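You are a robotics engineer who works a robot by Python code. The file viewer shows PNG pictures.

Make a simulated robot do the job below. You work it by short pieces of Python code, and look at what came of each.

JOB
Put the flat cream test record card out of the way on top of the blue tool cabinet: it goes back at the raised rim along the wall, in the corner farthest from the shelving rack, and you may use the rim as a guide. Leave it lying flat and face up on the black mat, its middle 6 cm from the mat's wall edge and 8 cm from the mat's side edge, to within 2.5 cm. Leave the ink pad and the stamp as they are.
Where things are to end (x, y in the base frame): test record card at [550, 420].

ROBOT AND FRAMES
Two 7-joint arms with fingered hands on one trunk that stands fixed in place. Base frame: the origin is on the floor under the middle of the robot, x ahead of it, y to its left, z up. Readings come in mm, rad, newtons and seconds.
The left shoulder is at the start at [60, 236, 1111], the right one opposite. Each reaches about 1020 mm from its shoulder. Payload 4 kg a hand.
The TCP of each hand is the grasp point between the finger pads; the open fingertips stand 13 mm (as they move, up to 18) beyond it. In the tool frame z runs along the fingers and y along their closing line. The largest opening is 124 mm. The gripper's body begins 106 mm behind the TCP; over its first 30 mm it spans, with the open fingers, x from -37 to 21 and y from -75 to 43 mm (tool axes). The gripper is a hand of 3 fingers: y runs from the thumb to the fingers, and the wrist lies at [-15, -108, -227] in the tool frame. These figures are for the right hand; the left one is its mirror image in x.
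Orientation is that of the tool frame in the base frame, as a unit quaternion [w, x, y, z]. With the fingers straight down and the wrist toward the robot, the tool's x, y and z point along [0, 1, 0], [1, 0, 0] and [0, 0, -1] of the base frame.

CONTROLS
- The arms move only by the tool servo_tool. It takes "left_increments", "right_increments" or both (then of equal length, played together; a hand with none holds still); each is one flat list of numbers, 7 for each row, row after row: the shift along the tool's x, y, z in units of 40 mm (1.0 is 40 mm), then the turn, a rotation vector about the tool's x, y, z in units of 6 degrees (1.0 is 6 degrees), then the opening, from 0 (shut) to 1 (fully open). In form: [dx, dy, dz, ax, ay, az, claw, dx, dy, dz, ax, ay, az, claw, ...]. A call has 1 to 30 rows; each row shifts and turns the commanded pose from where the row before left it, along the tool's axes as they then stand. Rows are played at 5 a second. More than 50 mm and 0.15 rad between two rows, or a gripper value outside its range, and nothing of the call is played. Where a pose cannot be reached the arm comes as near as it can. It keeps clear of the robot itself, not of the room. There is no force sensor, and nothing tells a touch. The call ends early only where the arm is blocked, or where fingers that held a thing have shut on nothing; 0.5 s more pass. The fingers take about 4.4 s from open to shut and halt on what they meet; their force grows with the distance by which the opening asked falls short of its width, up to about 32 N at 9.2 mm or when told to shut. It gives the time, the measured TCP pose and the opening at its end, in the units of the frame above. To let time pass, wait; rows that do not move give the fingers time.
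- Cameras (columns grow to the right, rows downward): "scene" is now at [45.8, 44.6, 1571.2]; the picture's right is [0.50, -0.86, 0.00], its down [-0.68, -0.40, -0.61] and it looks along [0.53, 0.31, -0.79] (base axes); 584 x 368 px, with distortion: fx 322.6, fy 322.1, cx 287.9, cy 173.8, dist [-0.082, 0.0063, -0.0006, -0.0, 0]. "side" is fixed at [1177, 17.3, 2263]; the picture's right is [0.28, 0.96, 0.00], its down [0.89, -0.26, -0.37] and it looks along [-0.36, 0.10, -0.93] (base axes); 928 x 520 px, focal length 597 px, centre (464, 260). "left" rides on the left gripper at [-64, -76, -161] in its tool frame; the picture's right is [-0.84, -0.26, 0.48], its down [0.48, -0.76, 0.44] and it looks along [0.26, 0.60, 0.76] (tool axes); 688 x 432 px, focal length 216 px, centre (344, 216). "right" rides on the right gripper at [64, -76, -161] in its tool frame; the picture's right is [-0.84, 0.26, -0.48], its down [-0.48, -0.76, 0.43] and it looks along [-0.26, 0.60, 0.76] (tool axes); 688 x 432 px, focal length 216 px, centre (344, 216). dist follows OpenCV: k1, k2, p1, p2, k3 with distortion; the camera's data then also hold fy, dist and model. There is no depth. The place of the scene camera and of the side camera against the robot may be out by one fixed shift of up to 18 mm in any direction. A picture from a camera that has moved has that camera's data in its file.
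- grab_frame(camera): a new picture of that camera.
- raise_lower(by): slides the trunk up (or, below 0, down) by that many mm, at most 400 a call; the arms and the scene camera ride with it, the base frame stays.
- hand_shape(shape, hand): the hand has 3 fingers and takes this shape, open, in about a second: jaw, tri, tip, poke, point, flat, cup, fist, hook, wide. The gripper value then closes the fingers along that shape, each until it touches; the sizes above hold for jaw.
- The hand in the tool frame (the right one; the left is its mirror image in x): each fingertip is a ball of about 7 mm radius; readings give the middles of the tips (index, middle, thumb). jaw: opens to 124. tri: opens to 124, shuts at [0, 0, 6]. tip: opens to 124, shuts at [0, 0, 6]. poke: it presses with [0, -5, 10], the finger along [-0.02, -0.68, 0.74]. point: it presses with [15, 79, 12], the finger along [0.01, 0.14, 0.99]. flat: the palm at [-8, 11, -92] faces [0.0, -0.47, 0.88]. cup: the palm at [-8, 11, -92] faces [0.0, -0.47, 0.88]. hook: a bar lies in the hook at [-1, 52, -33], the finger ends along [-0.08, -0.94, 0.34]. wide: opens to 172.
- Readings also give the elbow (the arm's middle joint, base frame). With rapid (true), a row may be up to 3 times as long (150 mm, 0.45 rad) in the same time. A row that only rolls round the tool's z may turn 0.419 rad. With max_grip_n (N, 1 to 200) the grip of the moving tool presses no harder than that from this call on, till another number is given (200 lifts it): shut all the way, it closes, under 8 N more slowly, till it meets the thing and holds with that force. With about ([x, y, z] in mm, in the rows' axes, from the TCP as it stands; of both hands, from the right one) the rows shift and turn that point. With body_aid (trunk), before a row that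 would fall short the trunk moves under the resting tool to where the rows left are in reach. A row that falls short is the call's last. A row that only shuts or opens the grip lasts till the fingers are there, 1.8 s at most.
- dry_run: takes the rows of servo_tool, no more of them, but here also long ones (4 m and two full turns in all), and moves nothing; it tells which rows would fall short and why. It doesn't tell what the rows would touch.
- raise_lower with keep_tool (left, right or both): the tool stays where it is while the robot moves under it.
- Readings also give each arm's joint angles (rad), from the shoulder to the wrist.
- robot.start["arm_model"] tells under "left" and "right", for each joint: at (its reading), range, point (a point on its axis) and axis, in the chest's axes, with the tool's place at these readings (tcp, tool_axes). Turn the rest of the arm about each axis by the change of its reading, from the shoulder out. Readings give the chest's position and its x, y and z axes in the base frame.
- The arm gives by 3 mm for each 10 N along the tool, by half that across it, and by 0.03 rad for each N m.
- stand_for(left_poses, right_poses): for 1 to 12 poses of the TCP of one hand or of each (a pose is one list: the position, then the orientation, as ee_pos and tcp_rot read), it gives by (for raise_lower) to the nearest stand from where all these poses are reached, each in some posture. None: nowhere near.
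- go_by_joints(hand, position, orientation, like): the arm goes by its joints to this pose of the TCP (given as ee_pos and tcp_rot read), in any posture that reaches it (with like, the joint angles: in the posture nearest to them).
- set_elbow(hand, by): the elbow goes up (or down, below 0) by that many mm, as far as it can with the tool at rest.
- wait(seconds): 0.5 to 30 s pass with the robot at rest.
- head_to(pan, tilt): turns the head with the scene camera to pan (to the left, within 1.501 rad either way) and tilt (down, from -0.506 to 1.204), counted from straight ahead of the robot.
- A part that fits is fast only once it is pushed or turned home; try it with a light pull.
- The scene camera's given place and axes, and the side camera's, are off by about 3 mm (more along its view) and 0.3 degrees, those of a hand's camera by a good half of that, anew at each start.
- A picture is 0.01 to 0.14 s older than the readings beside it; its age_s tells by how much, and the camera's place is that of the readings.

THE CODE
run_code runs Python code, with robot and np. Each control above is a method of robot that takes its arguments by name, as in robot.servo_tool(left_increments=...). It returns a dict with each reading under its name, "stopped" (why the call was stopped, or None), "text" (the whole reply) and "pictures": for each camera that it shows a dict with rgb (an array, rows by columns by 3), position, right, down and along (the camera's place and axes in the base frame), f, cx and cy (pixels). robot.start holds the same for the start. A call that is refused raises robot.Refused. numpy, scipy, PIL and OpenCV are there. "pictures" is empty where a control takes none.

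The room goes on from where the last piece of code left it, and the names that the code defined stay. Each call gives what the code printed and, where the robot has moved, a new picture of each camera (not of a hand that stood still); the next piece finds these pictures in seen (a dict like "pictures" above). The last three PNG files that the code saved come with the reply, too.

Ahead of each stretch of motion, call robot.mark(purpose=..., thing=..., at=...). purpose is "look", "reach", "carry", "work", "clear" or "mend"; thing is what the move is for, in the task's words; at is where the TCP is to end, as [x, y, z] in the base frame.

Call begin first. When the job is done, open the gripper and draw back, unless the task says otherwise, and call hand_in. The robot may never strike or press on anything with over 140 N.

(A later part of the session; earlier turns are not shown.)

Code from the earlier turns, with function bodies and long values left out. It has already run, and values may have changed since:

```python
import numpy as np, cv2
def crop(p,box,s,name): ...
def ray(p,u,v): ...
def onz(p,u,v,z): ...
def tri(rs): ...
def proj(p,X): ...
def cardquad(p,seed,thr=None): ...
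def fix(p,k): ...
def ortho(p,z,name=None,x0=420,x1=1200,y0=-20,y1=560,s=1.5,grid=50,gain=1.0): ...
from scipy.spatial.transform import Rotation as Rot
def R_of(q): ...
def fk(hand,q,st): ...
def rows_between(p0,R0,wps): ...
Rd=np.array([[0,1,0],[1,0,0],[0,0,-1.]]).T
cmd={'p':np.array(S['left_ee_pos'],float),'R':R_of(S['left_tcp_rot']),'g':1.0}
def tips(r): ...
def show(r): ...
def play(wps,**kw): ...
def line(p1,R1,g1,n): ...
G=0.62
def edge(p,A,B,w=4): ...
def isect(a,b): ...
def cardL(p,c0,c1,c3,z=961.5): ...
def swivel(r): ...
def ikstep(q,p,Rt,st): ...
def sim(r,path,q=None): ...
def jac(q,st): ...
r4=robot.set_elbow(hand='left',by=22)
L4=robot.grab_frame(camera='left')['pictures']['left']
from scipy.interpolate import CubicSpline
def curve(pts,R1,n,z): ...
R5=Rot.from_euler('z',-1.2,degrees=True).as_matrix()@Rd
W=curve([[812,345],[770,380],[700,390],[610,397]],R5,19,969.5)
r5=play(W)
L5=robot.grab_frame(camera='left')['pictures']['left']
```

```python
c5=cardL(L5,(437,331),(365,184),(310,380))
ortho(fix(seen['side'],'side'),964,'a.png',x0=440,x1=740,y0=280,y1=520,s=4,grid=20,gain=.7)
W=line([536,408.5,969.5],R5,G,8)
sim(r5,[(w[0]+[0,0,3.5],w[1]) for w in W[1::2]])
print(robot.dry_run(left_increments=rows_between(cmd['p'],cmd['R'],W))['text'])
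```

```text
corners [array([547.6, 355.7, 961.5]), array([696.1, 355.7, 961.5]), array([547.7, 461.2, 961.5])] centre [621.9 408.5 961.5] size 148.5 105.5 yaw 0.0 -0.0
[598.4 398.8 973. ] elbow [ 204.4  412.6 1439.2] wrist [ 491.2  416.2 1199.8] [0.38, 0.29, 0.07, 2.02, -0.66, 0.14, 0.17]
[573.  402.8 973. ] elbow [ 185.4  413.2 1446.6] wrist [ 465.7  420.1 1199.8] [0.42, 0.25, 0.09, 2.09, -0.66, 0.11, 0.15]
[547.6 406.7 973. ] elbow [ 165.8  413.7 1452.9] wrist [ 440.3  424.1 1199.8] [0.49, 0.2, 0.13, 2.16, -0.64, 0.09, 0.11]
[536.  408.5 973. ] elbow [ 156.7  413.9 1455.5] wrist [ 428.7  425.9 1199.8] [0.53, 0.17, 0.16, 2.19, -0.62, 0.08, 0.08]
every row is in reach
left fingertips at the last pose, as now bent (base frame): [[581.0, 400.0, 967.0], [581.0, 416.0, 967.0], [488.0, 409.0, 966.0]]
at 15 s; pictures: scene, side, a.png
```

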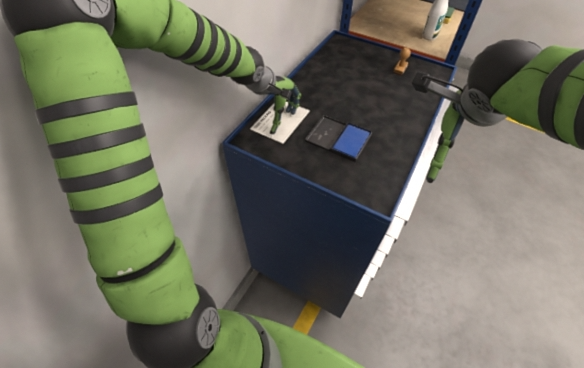

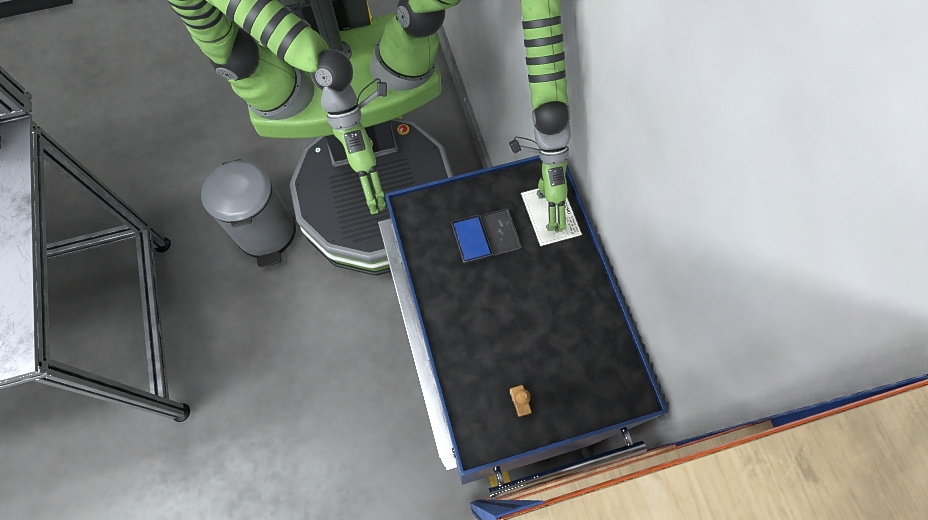

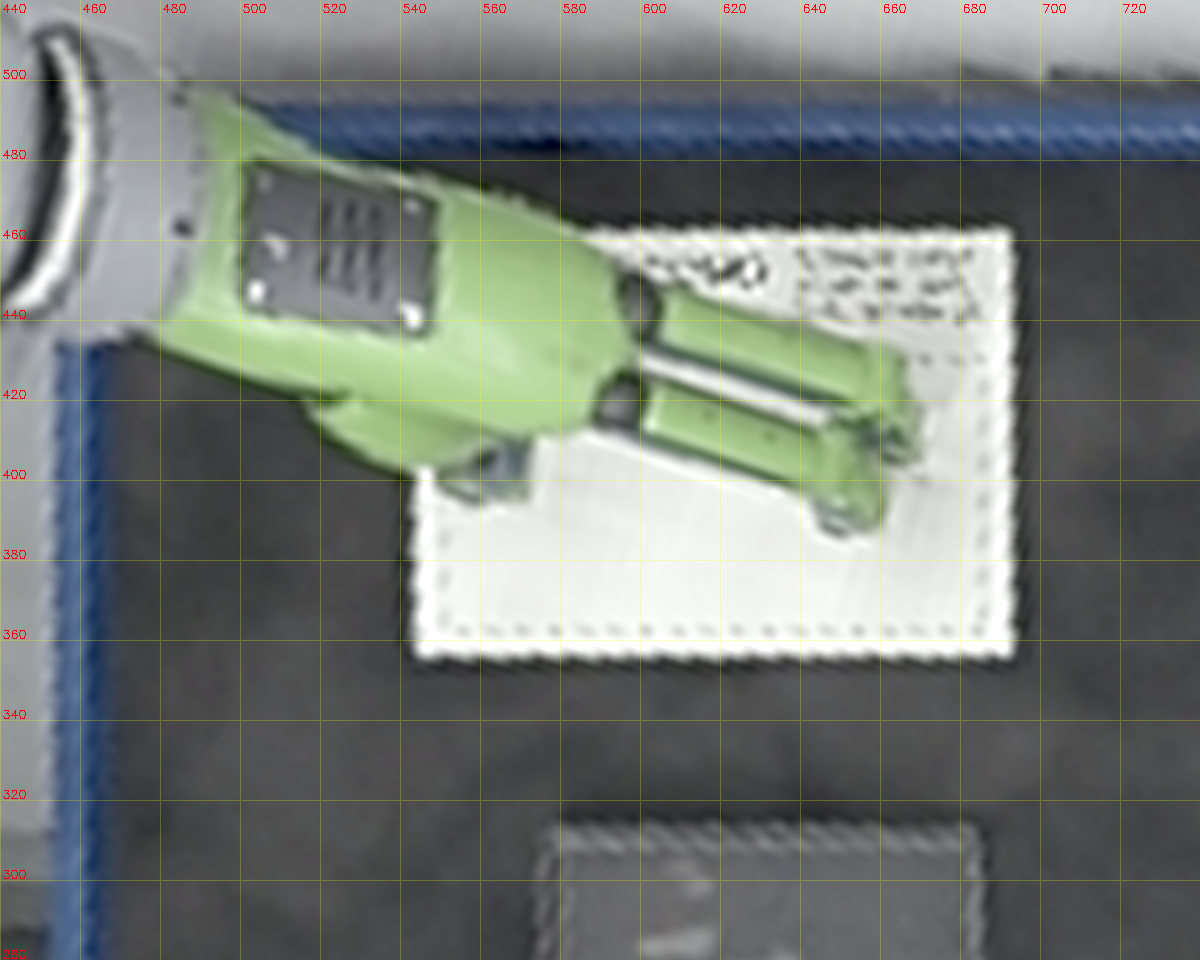

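```python
robot.mark(purpose='carry',thing='test record card',at=[537,409,973])
r6=play(W)
L6=robot.grab_frame(camera='left')['pictures']['left']
ortho(L6,961,'a.png',x0=440,x1=740,y0=280,y1=520,s=4,grid=20,gain=.7);
```

```text
t 17.0 stopped None pos [536.0, 407.9, 973.1] cmd [536.  408.5 969.5] rot [0.004, 0.713, 0.701, -0.002] open 76.6
 tips tool [[-7.6, 45.2, 5.3], [9.3, 45.3, 3.7], [0.2, -46.4, 5.4]] 
 tips base [[581.1, 399.5, 968.0], [581.5, 416.4, 969.5], [489.6, 408.8, 967.6]] 
 elbow [153.2, 414.6, 1453.9] q [0.548, 0.169, 0.18, 2.192, -0.6, 0.079, 0.066] chest [1.8, 1.4, 1110.5]
at 17 s; pictures: scene, left, side, a.png
```

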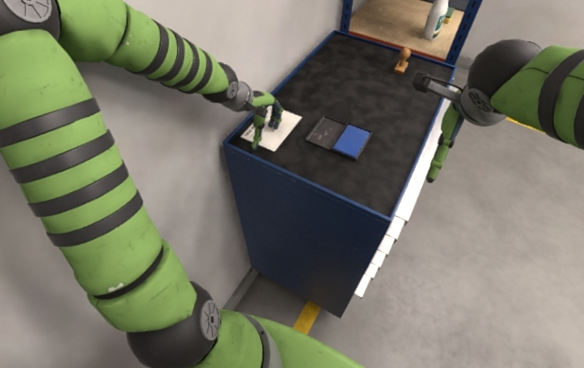

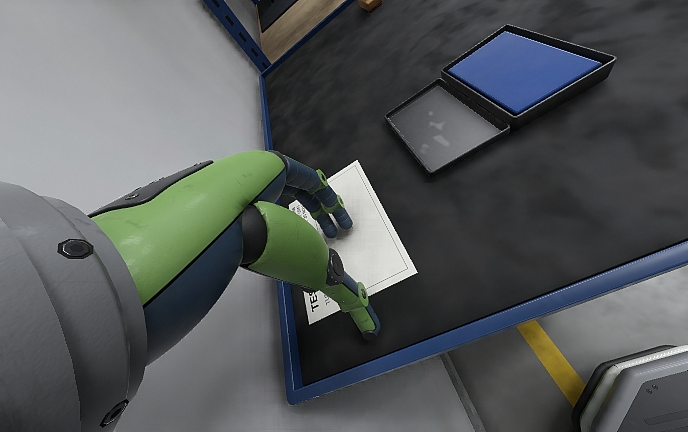

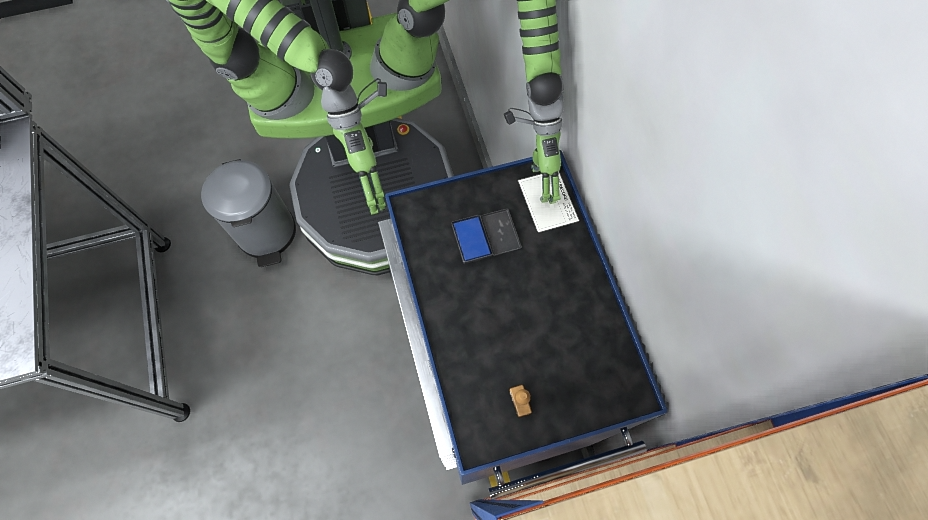

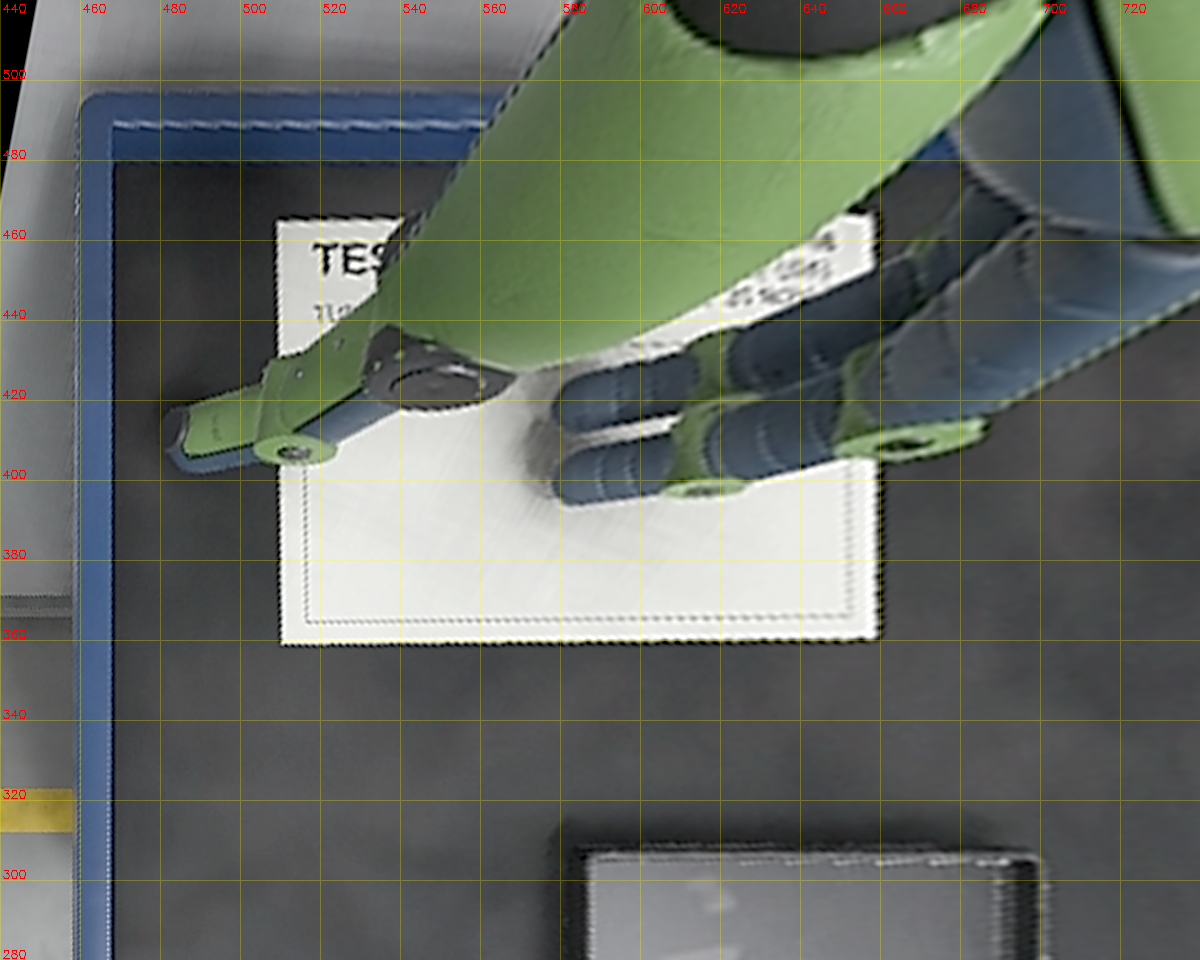

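```python
c6=cardL(L6,(417,272),(358,160),(309,325))
robot.mark(purpose='mend',thing='test record card',at=[588,400,973])
hop=[[536,408.5,976],[541,407.5,983],[555,405,986],[572,402.5,986],[584,400.5,982],[588,400,976],[588,400,971],[588,400,967.5]]
r7=play([(p,R5,G) for p in hop])
print(robot.dry_run(left_increments=[0,0,0,0,0,0,G])['text'])
L7=robot.grab_frame(camera='left')['pictures']['left']
ortho(L7,961,'a.png',x0=440,x1=740,y0=280,y1=520,s=4,grid=20,gain=.7);
```

```text
corners [array([510.3, 359.1, 961.5]), array([658.4, 360.6, 961.5]), array([509.1, 464.4, 961.5])] centre [583.7 412.5 961.5] size 148.1 105.4 yaw 0.6 0.7
t 19.1 stopped None pos [587.8, 399.0, 972.7] cmd [588.  400.  967.5] rot [0.005, 0.713, 0.701, 0.0] open 76.4
 tips tool [[-7.6, 45.2, 5.3], [9.3, 45.3, 3.7], [0.2, -46.4, 5.4]] 
 tips base [[632.9, 390.6, 967.8], [633.3, 407.5, 969.3], [541.4, 399.9, 967.0]] 
 elbow [195.1, 413.9, 1443.2] q [0.394, 0.271, 0.08, 2.061, -0.668, 0.113, 0.178] chest [1.6, 1.2, 1110.7]
every row is in reach
left fingertips at the last pose, as now bent (base frame): [[632.0, 391.0, 965.0], [633.0, 408.0, 966.0], [542.0, 401.0, 965.0]]
at 19 s; pictures: scene, left, side, a.png
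```

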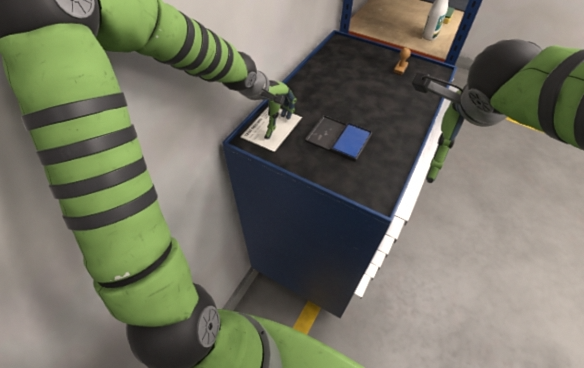

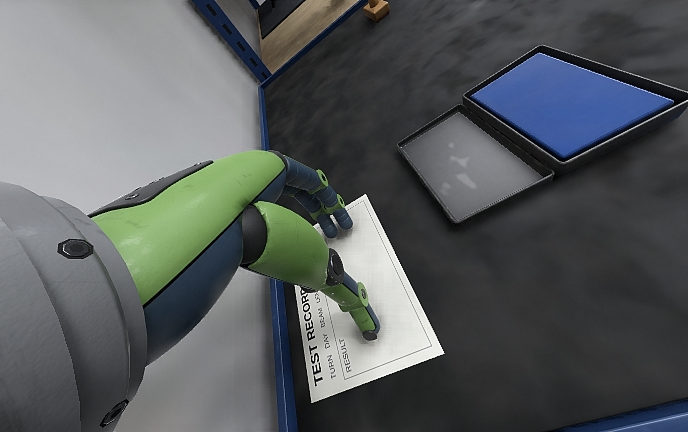

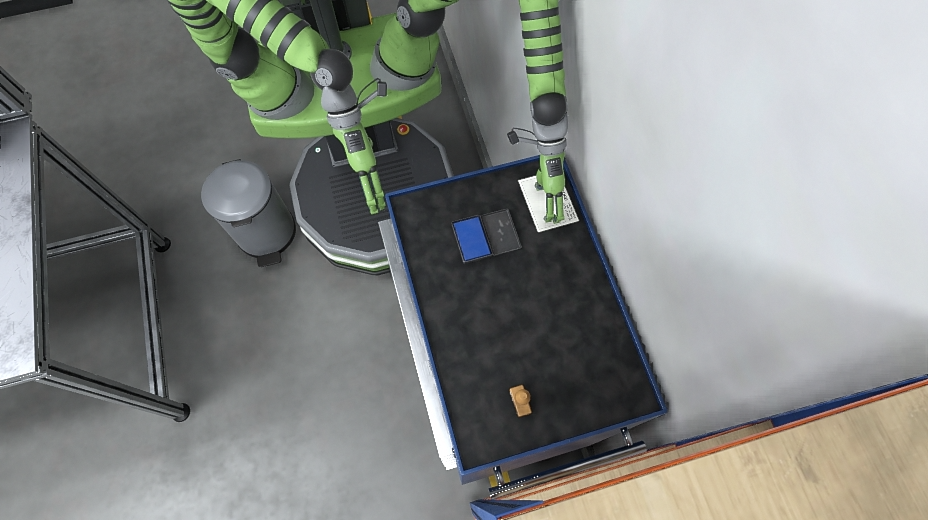

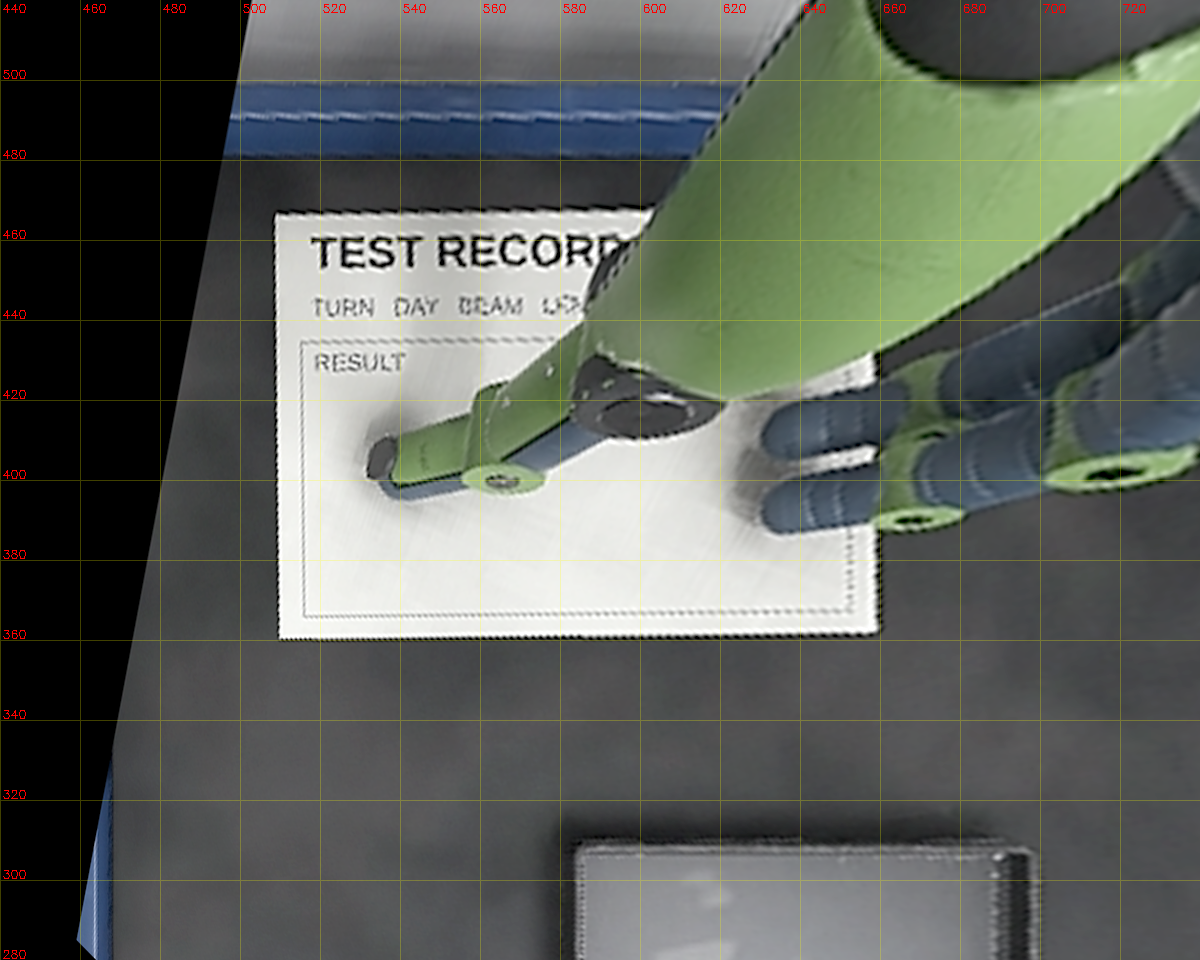

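```python
robot.mark(purpose='carry',thing='test record card',at=[553,406,973])
r8=play(line([552.5,406.5,967],R5,G,7))
L8=robot.grab_frame(camera='left')['pictures']['left']
ortho(L8,961,'a.png',x0=440,x1=740,y0=280,y1=520,s=4,grid=20,gain=.7);
```

```text
t 21.1 stopped None pos [554.5, 405.8, 973.1] cmd [552.5 406.5 967. ] rot [0.004, 0.713, 0.701, 0.003] open 76.0
 tips tool [[-7.7, 45.5, 4.3], [9.0, 46.0, 5.0], [0.5, -45.2, 4.7]] 
 tips base [[599.9, 397.3, 969.3], [600.7, 414.0, 968.5], [509.4, 407.1, 968.0]] 
 elbow [168.7, 413.5, 1454.5] q [0.456, 0.206, 0.103, 2.15, -0.66, 0.077, 0.14] chest [1.6, 1.1, 1110.6]
at 21 s; pictures: scene, left, side, a.png
```

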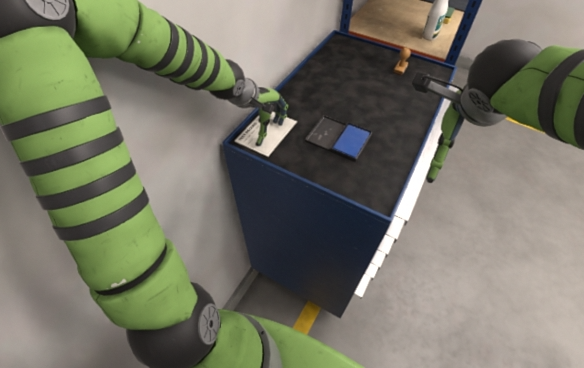

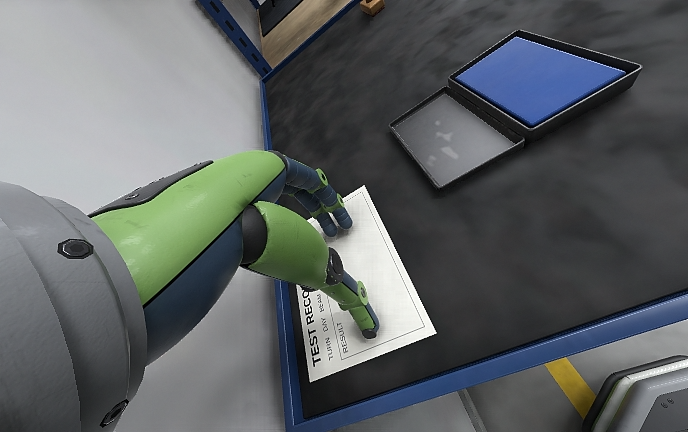

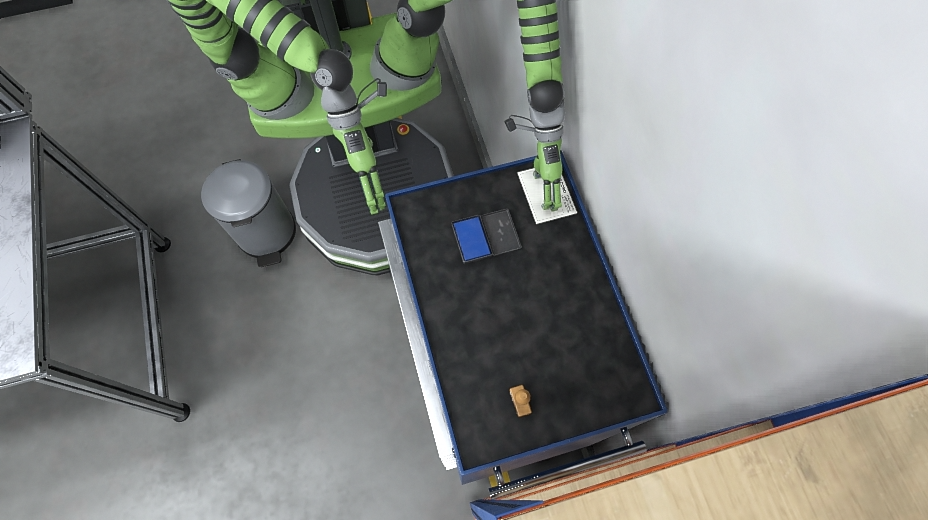

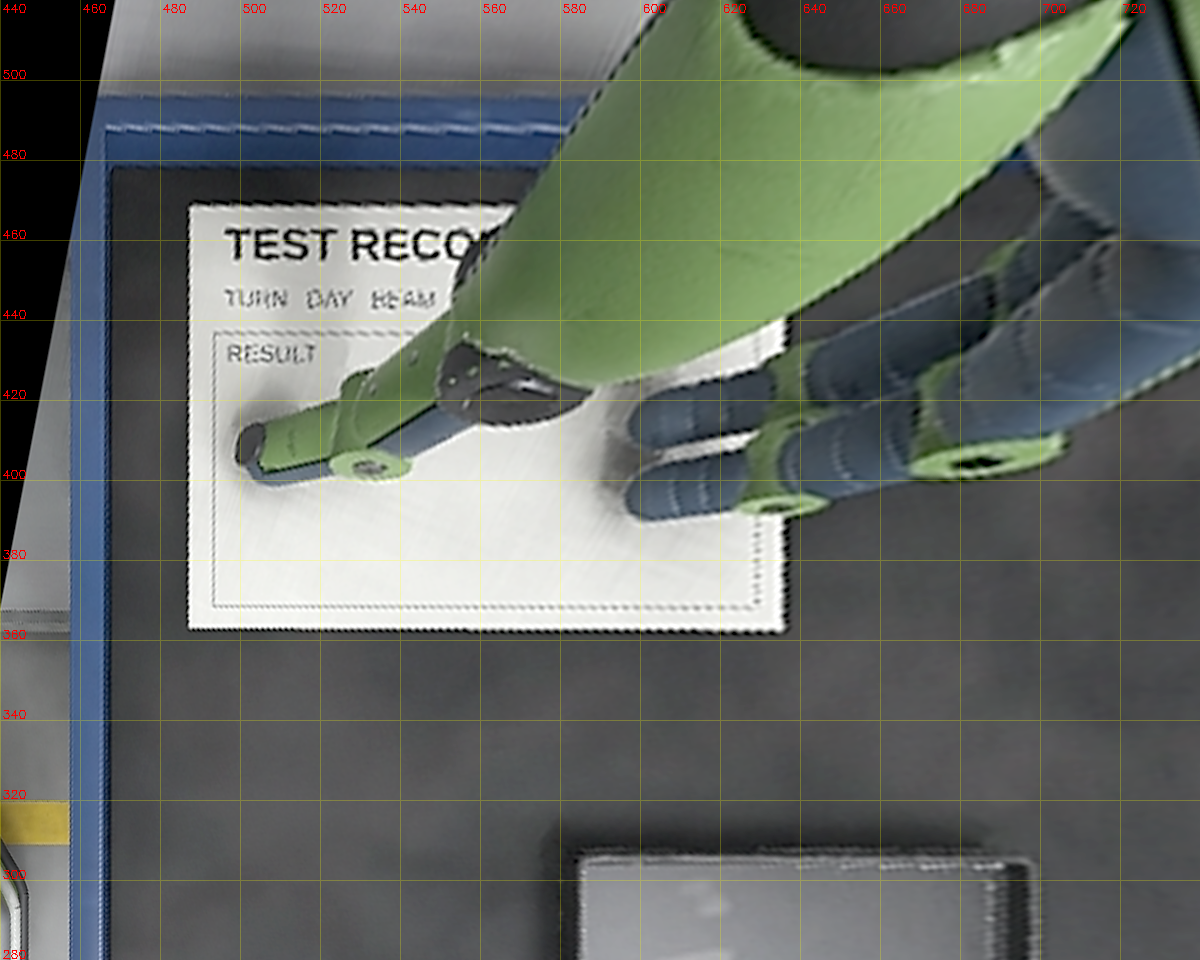

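```python
robot.mark(purpose='carry',thing='test record card',at=[540,409,973])
r9=play(line([538,409,966.5],R5,G,5))
L9=robot.grab_frame(camera='left')['pictures']['left']
ortho(L9,961,'a.png',x0=440,x1=740,y0=280,y1=520,s=4,grid=20,gain=.7);
```

```text
t 22.7 stopped None pos [541.1, 409.0, 972.5] cmd [538.  409.  966.5] rot [0.005, 0.713, 0.702, 0.002] open 76.5
 tips tool [[-7.2, 45.4, 4.1], [8.5, 44.3, 4.4], [1.1, -47.3, 5.2]] 
 tips base [[586.4, 401.1, 968.9], [585.6, 416.8, 968.5], [493.9, 410.8, 966.8]] 
 elbow [155.6, 415.6, 1451.9] q [0.515, 0.18, 0.145, 2.185, -0.641, 0.065, 0.106] chest [1.5, 1.1, 1110.6]
at 23 s; pictures: scene, left, side, a.png
```

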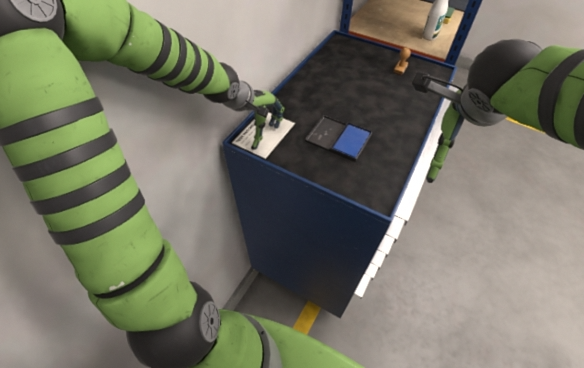

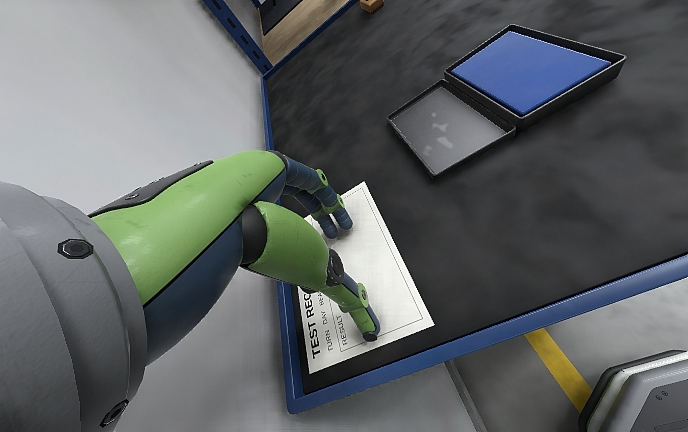

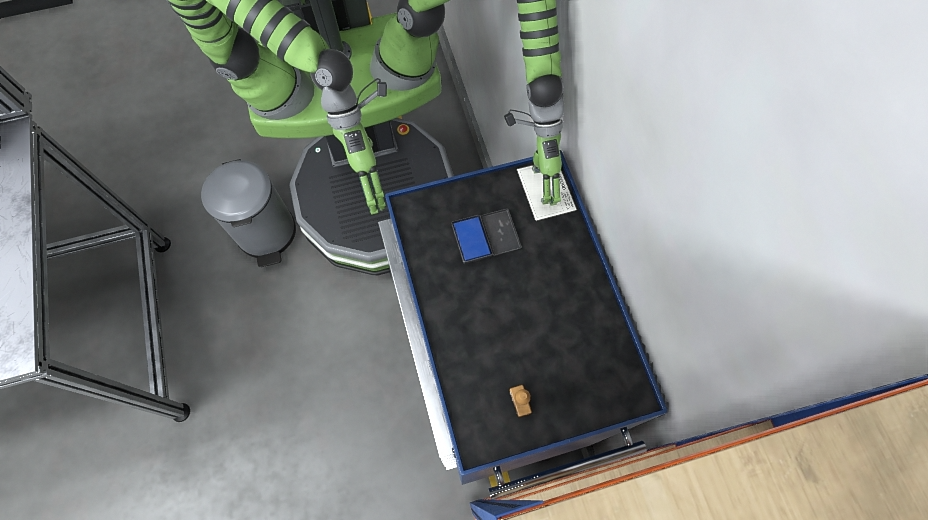

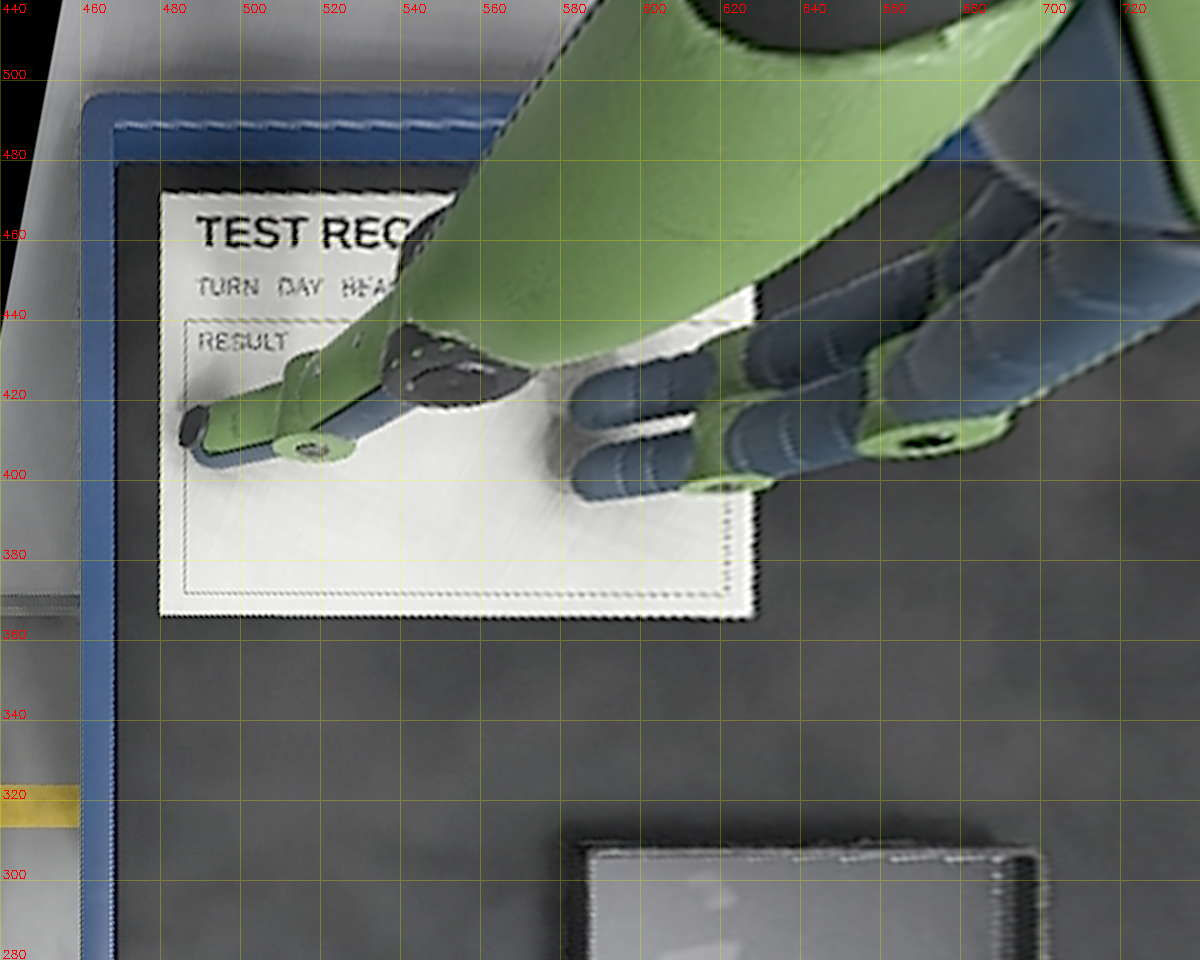

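```python
up=[([538,409,972],G),([538,409,981],G),([538,408,996],G),([536,404,1017],.68),([531,398,1042],.76),([524,391,1068],.84),([516,384,1092],.92),([508,379,1112],1),([503,376,1125],1),([500,375,1130],1)]
q=np.array(r9['left_joint angles'],float);ey=[]
for p,g in up:
    q=ikstep(q,np.array(p,float)+[0,0,2],R5,r9);ey.append(fk('left',q,r9)[0][3][1])
print(np.array(ey))
assert max(ey)<425
robot.mark(purpose='clear',thing='test record card',at=[500,375,1130])
r10=play([(p,R5,g) for p,g in up])
LF=robot.grab_frame(camera='left')['pictures']['left'];SF=robot.grab_frame(camera='side')['pictures']['side'];RF=robot.grab_frame(camera='scene')['pictures']['scene']
ortho(LF,961,'a.png',x0=440,x1=740,y0=280,y1=520,s=4,grid=20,gain=.7)
ortho(fix(SF,'side'),964,'b.png',gain=.7)
ortho(fix(RF,'scene'),964,'c.png',x0=440,x1=740,y0=280,y1=520,s=4,grid=20,gain=.7);
```

```text
[414.8 414.6 412.3 405.1 393.2 378.5 364.1 352.2 345.  341.8]
t 25.3 stopped None pos [498.1, 374.9, 1131.1] cmd [ 500.  375. 1130.] rot [0.002, 0.714, 0.7, -0.001] open 123.8
 tips tool [[-7.9, 69.1, 5.0], [9.7, 68.7, 4.7], [-0.1, -69.1, 1.6]] 
 tips base [[567.0, 365.6, 1126.2], [567.0, 383.2, 1126.5], [429.0, 376.2, 1129.4]] 
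 elbow [42.7, 338.5, 1493.5] q [0.695, -0.169, 0.452, 2.131, -0.112, 0.459, -0.274] chest [1.5, 1.2, 1110.2]
at 25 s; pictures: scene, left, side, a.png, b.png, c.png
```

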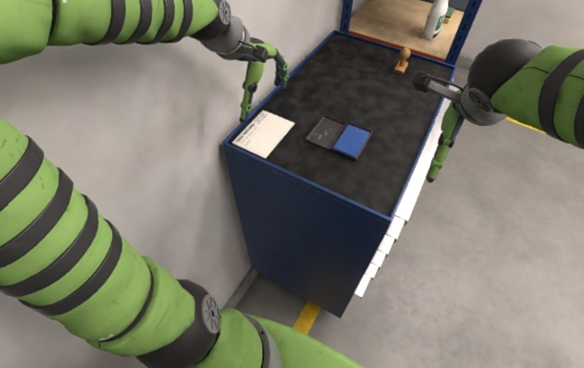

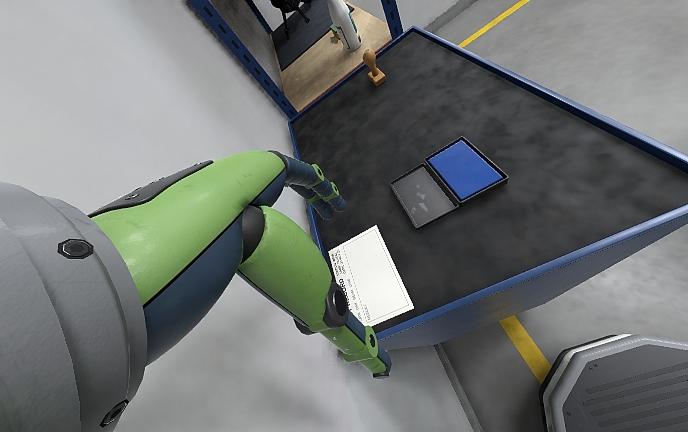

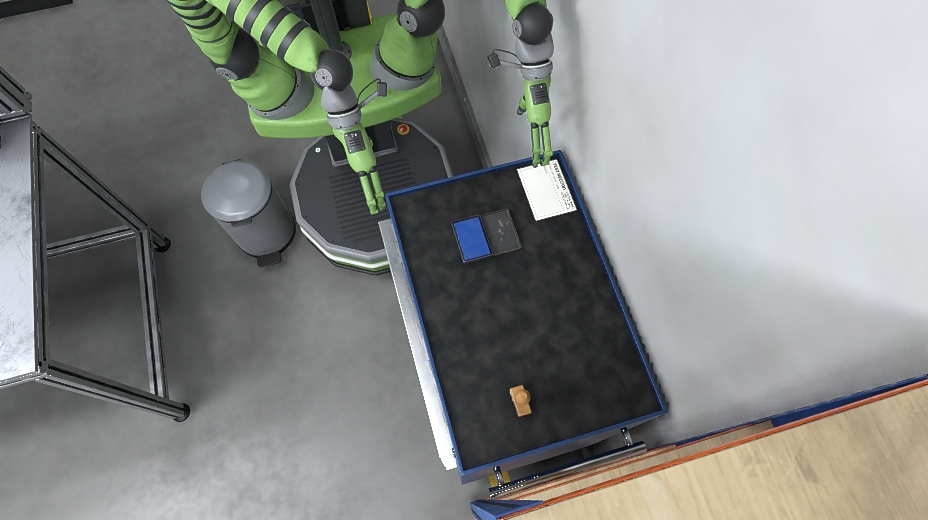

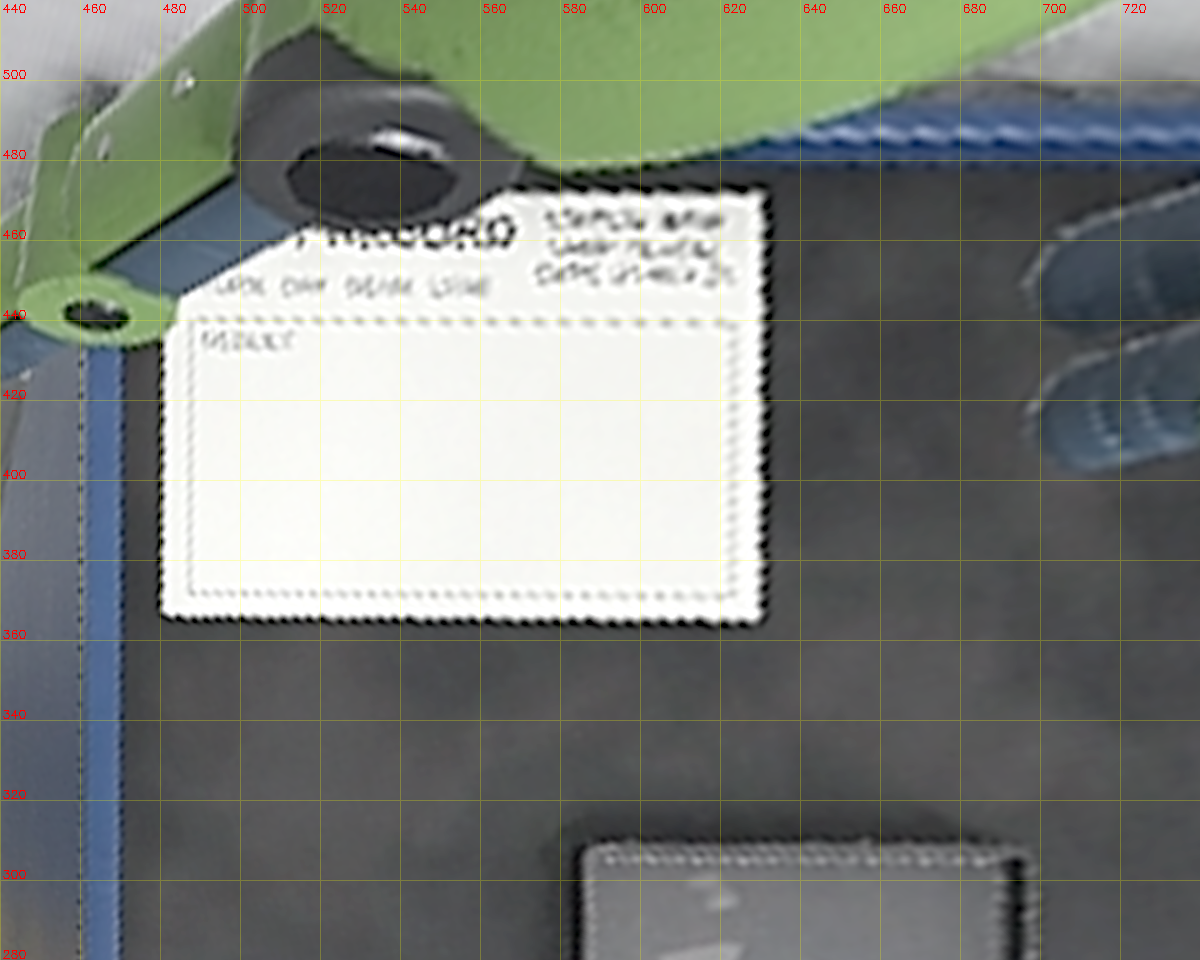

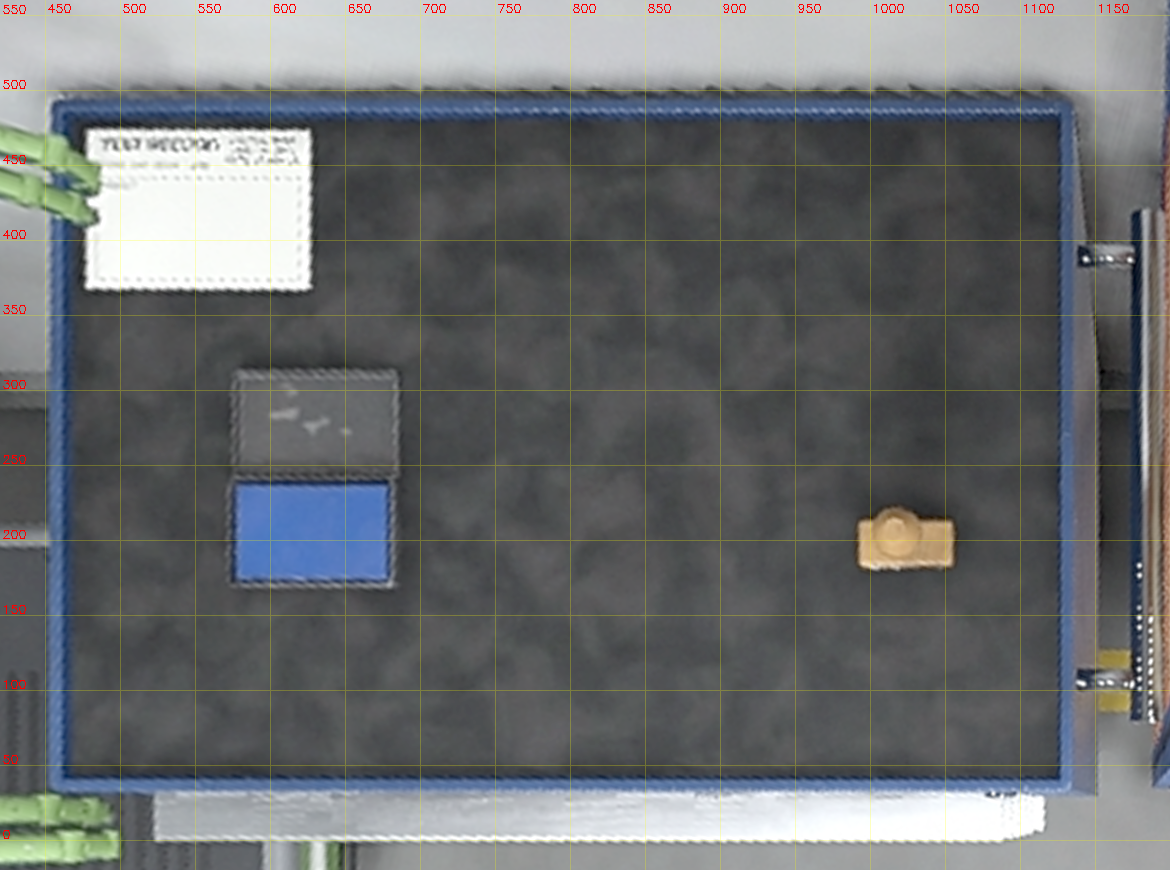

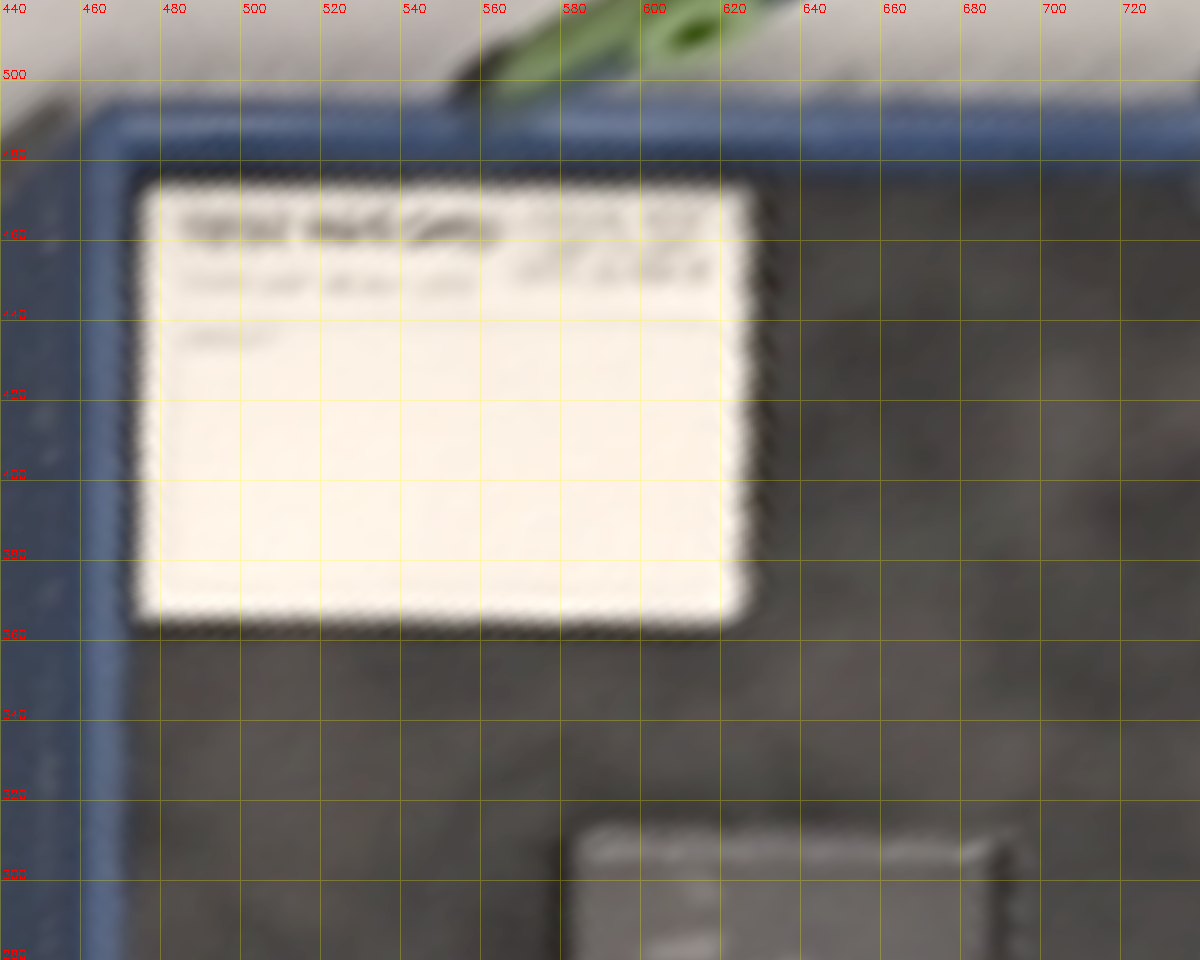

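Request:
hand_in()

```text
Handed in.
```

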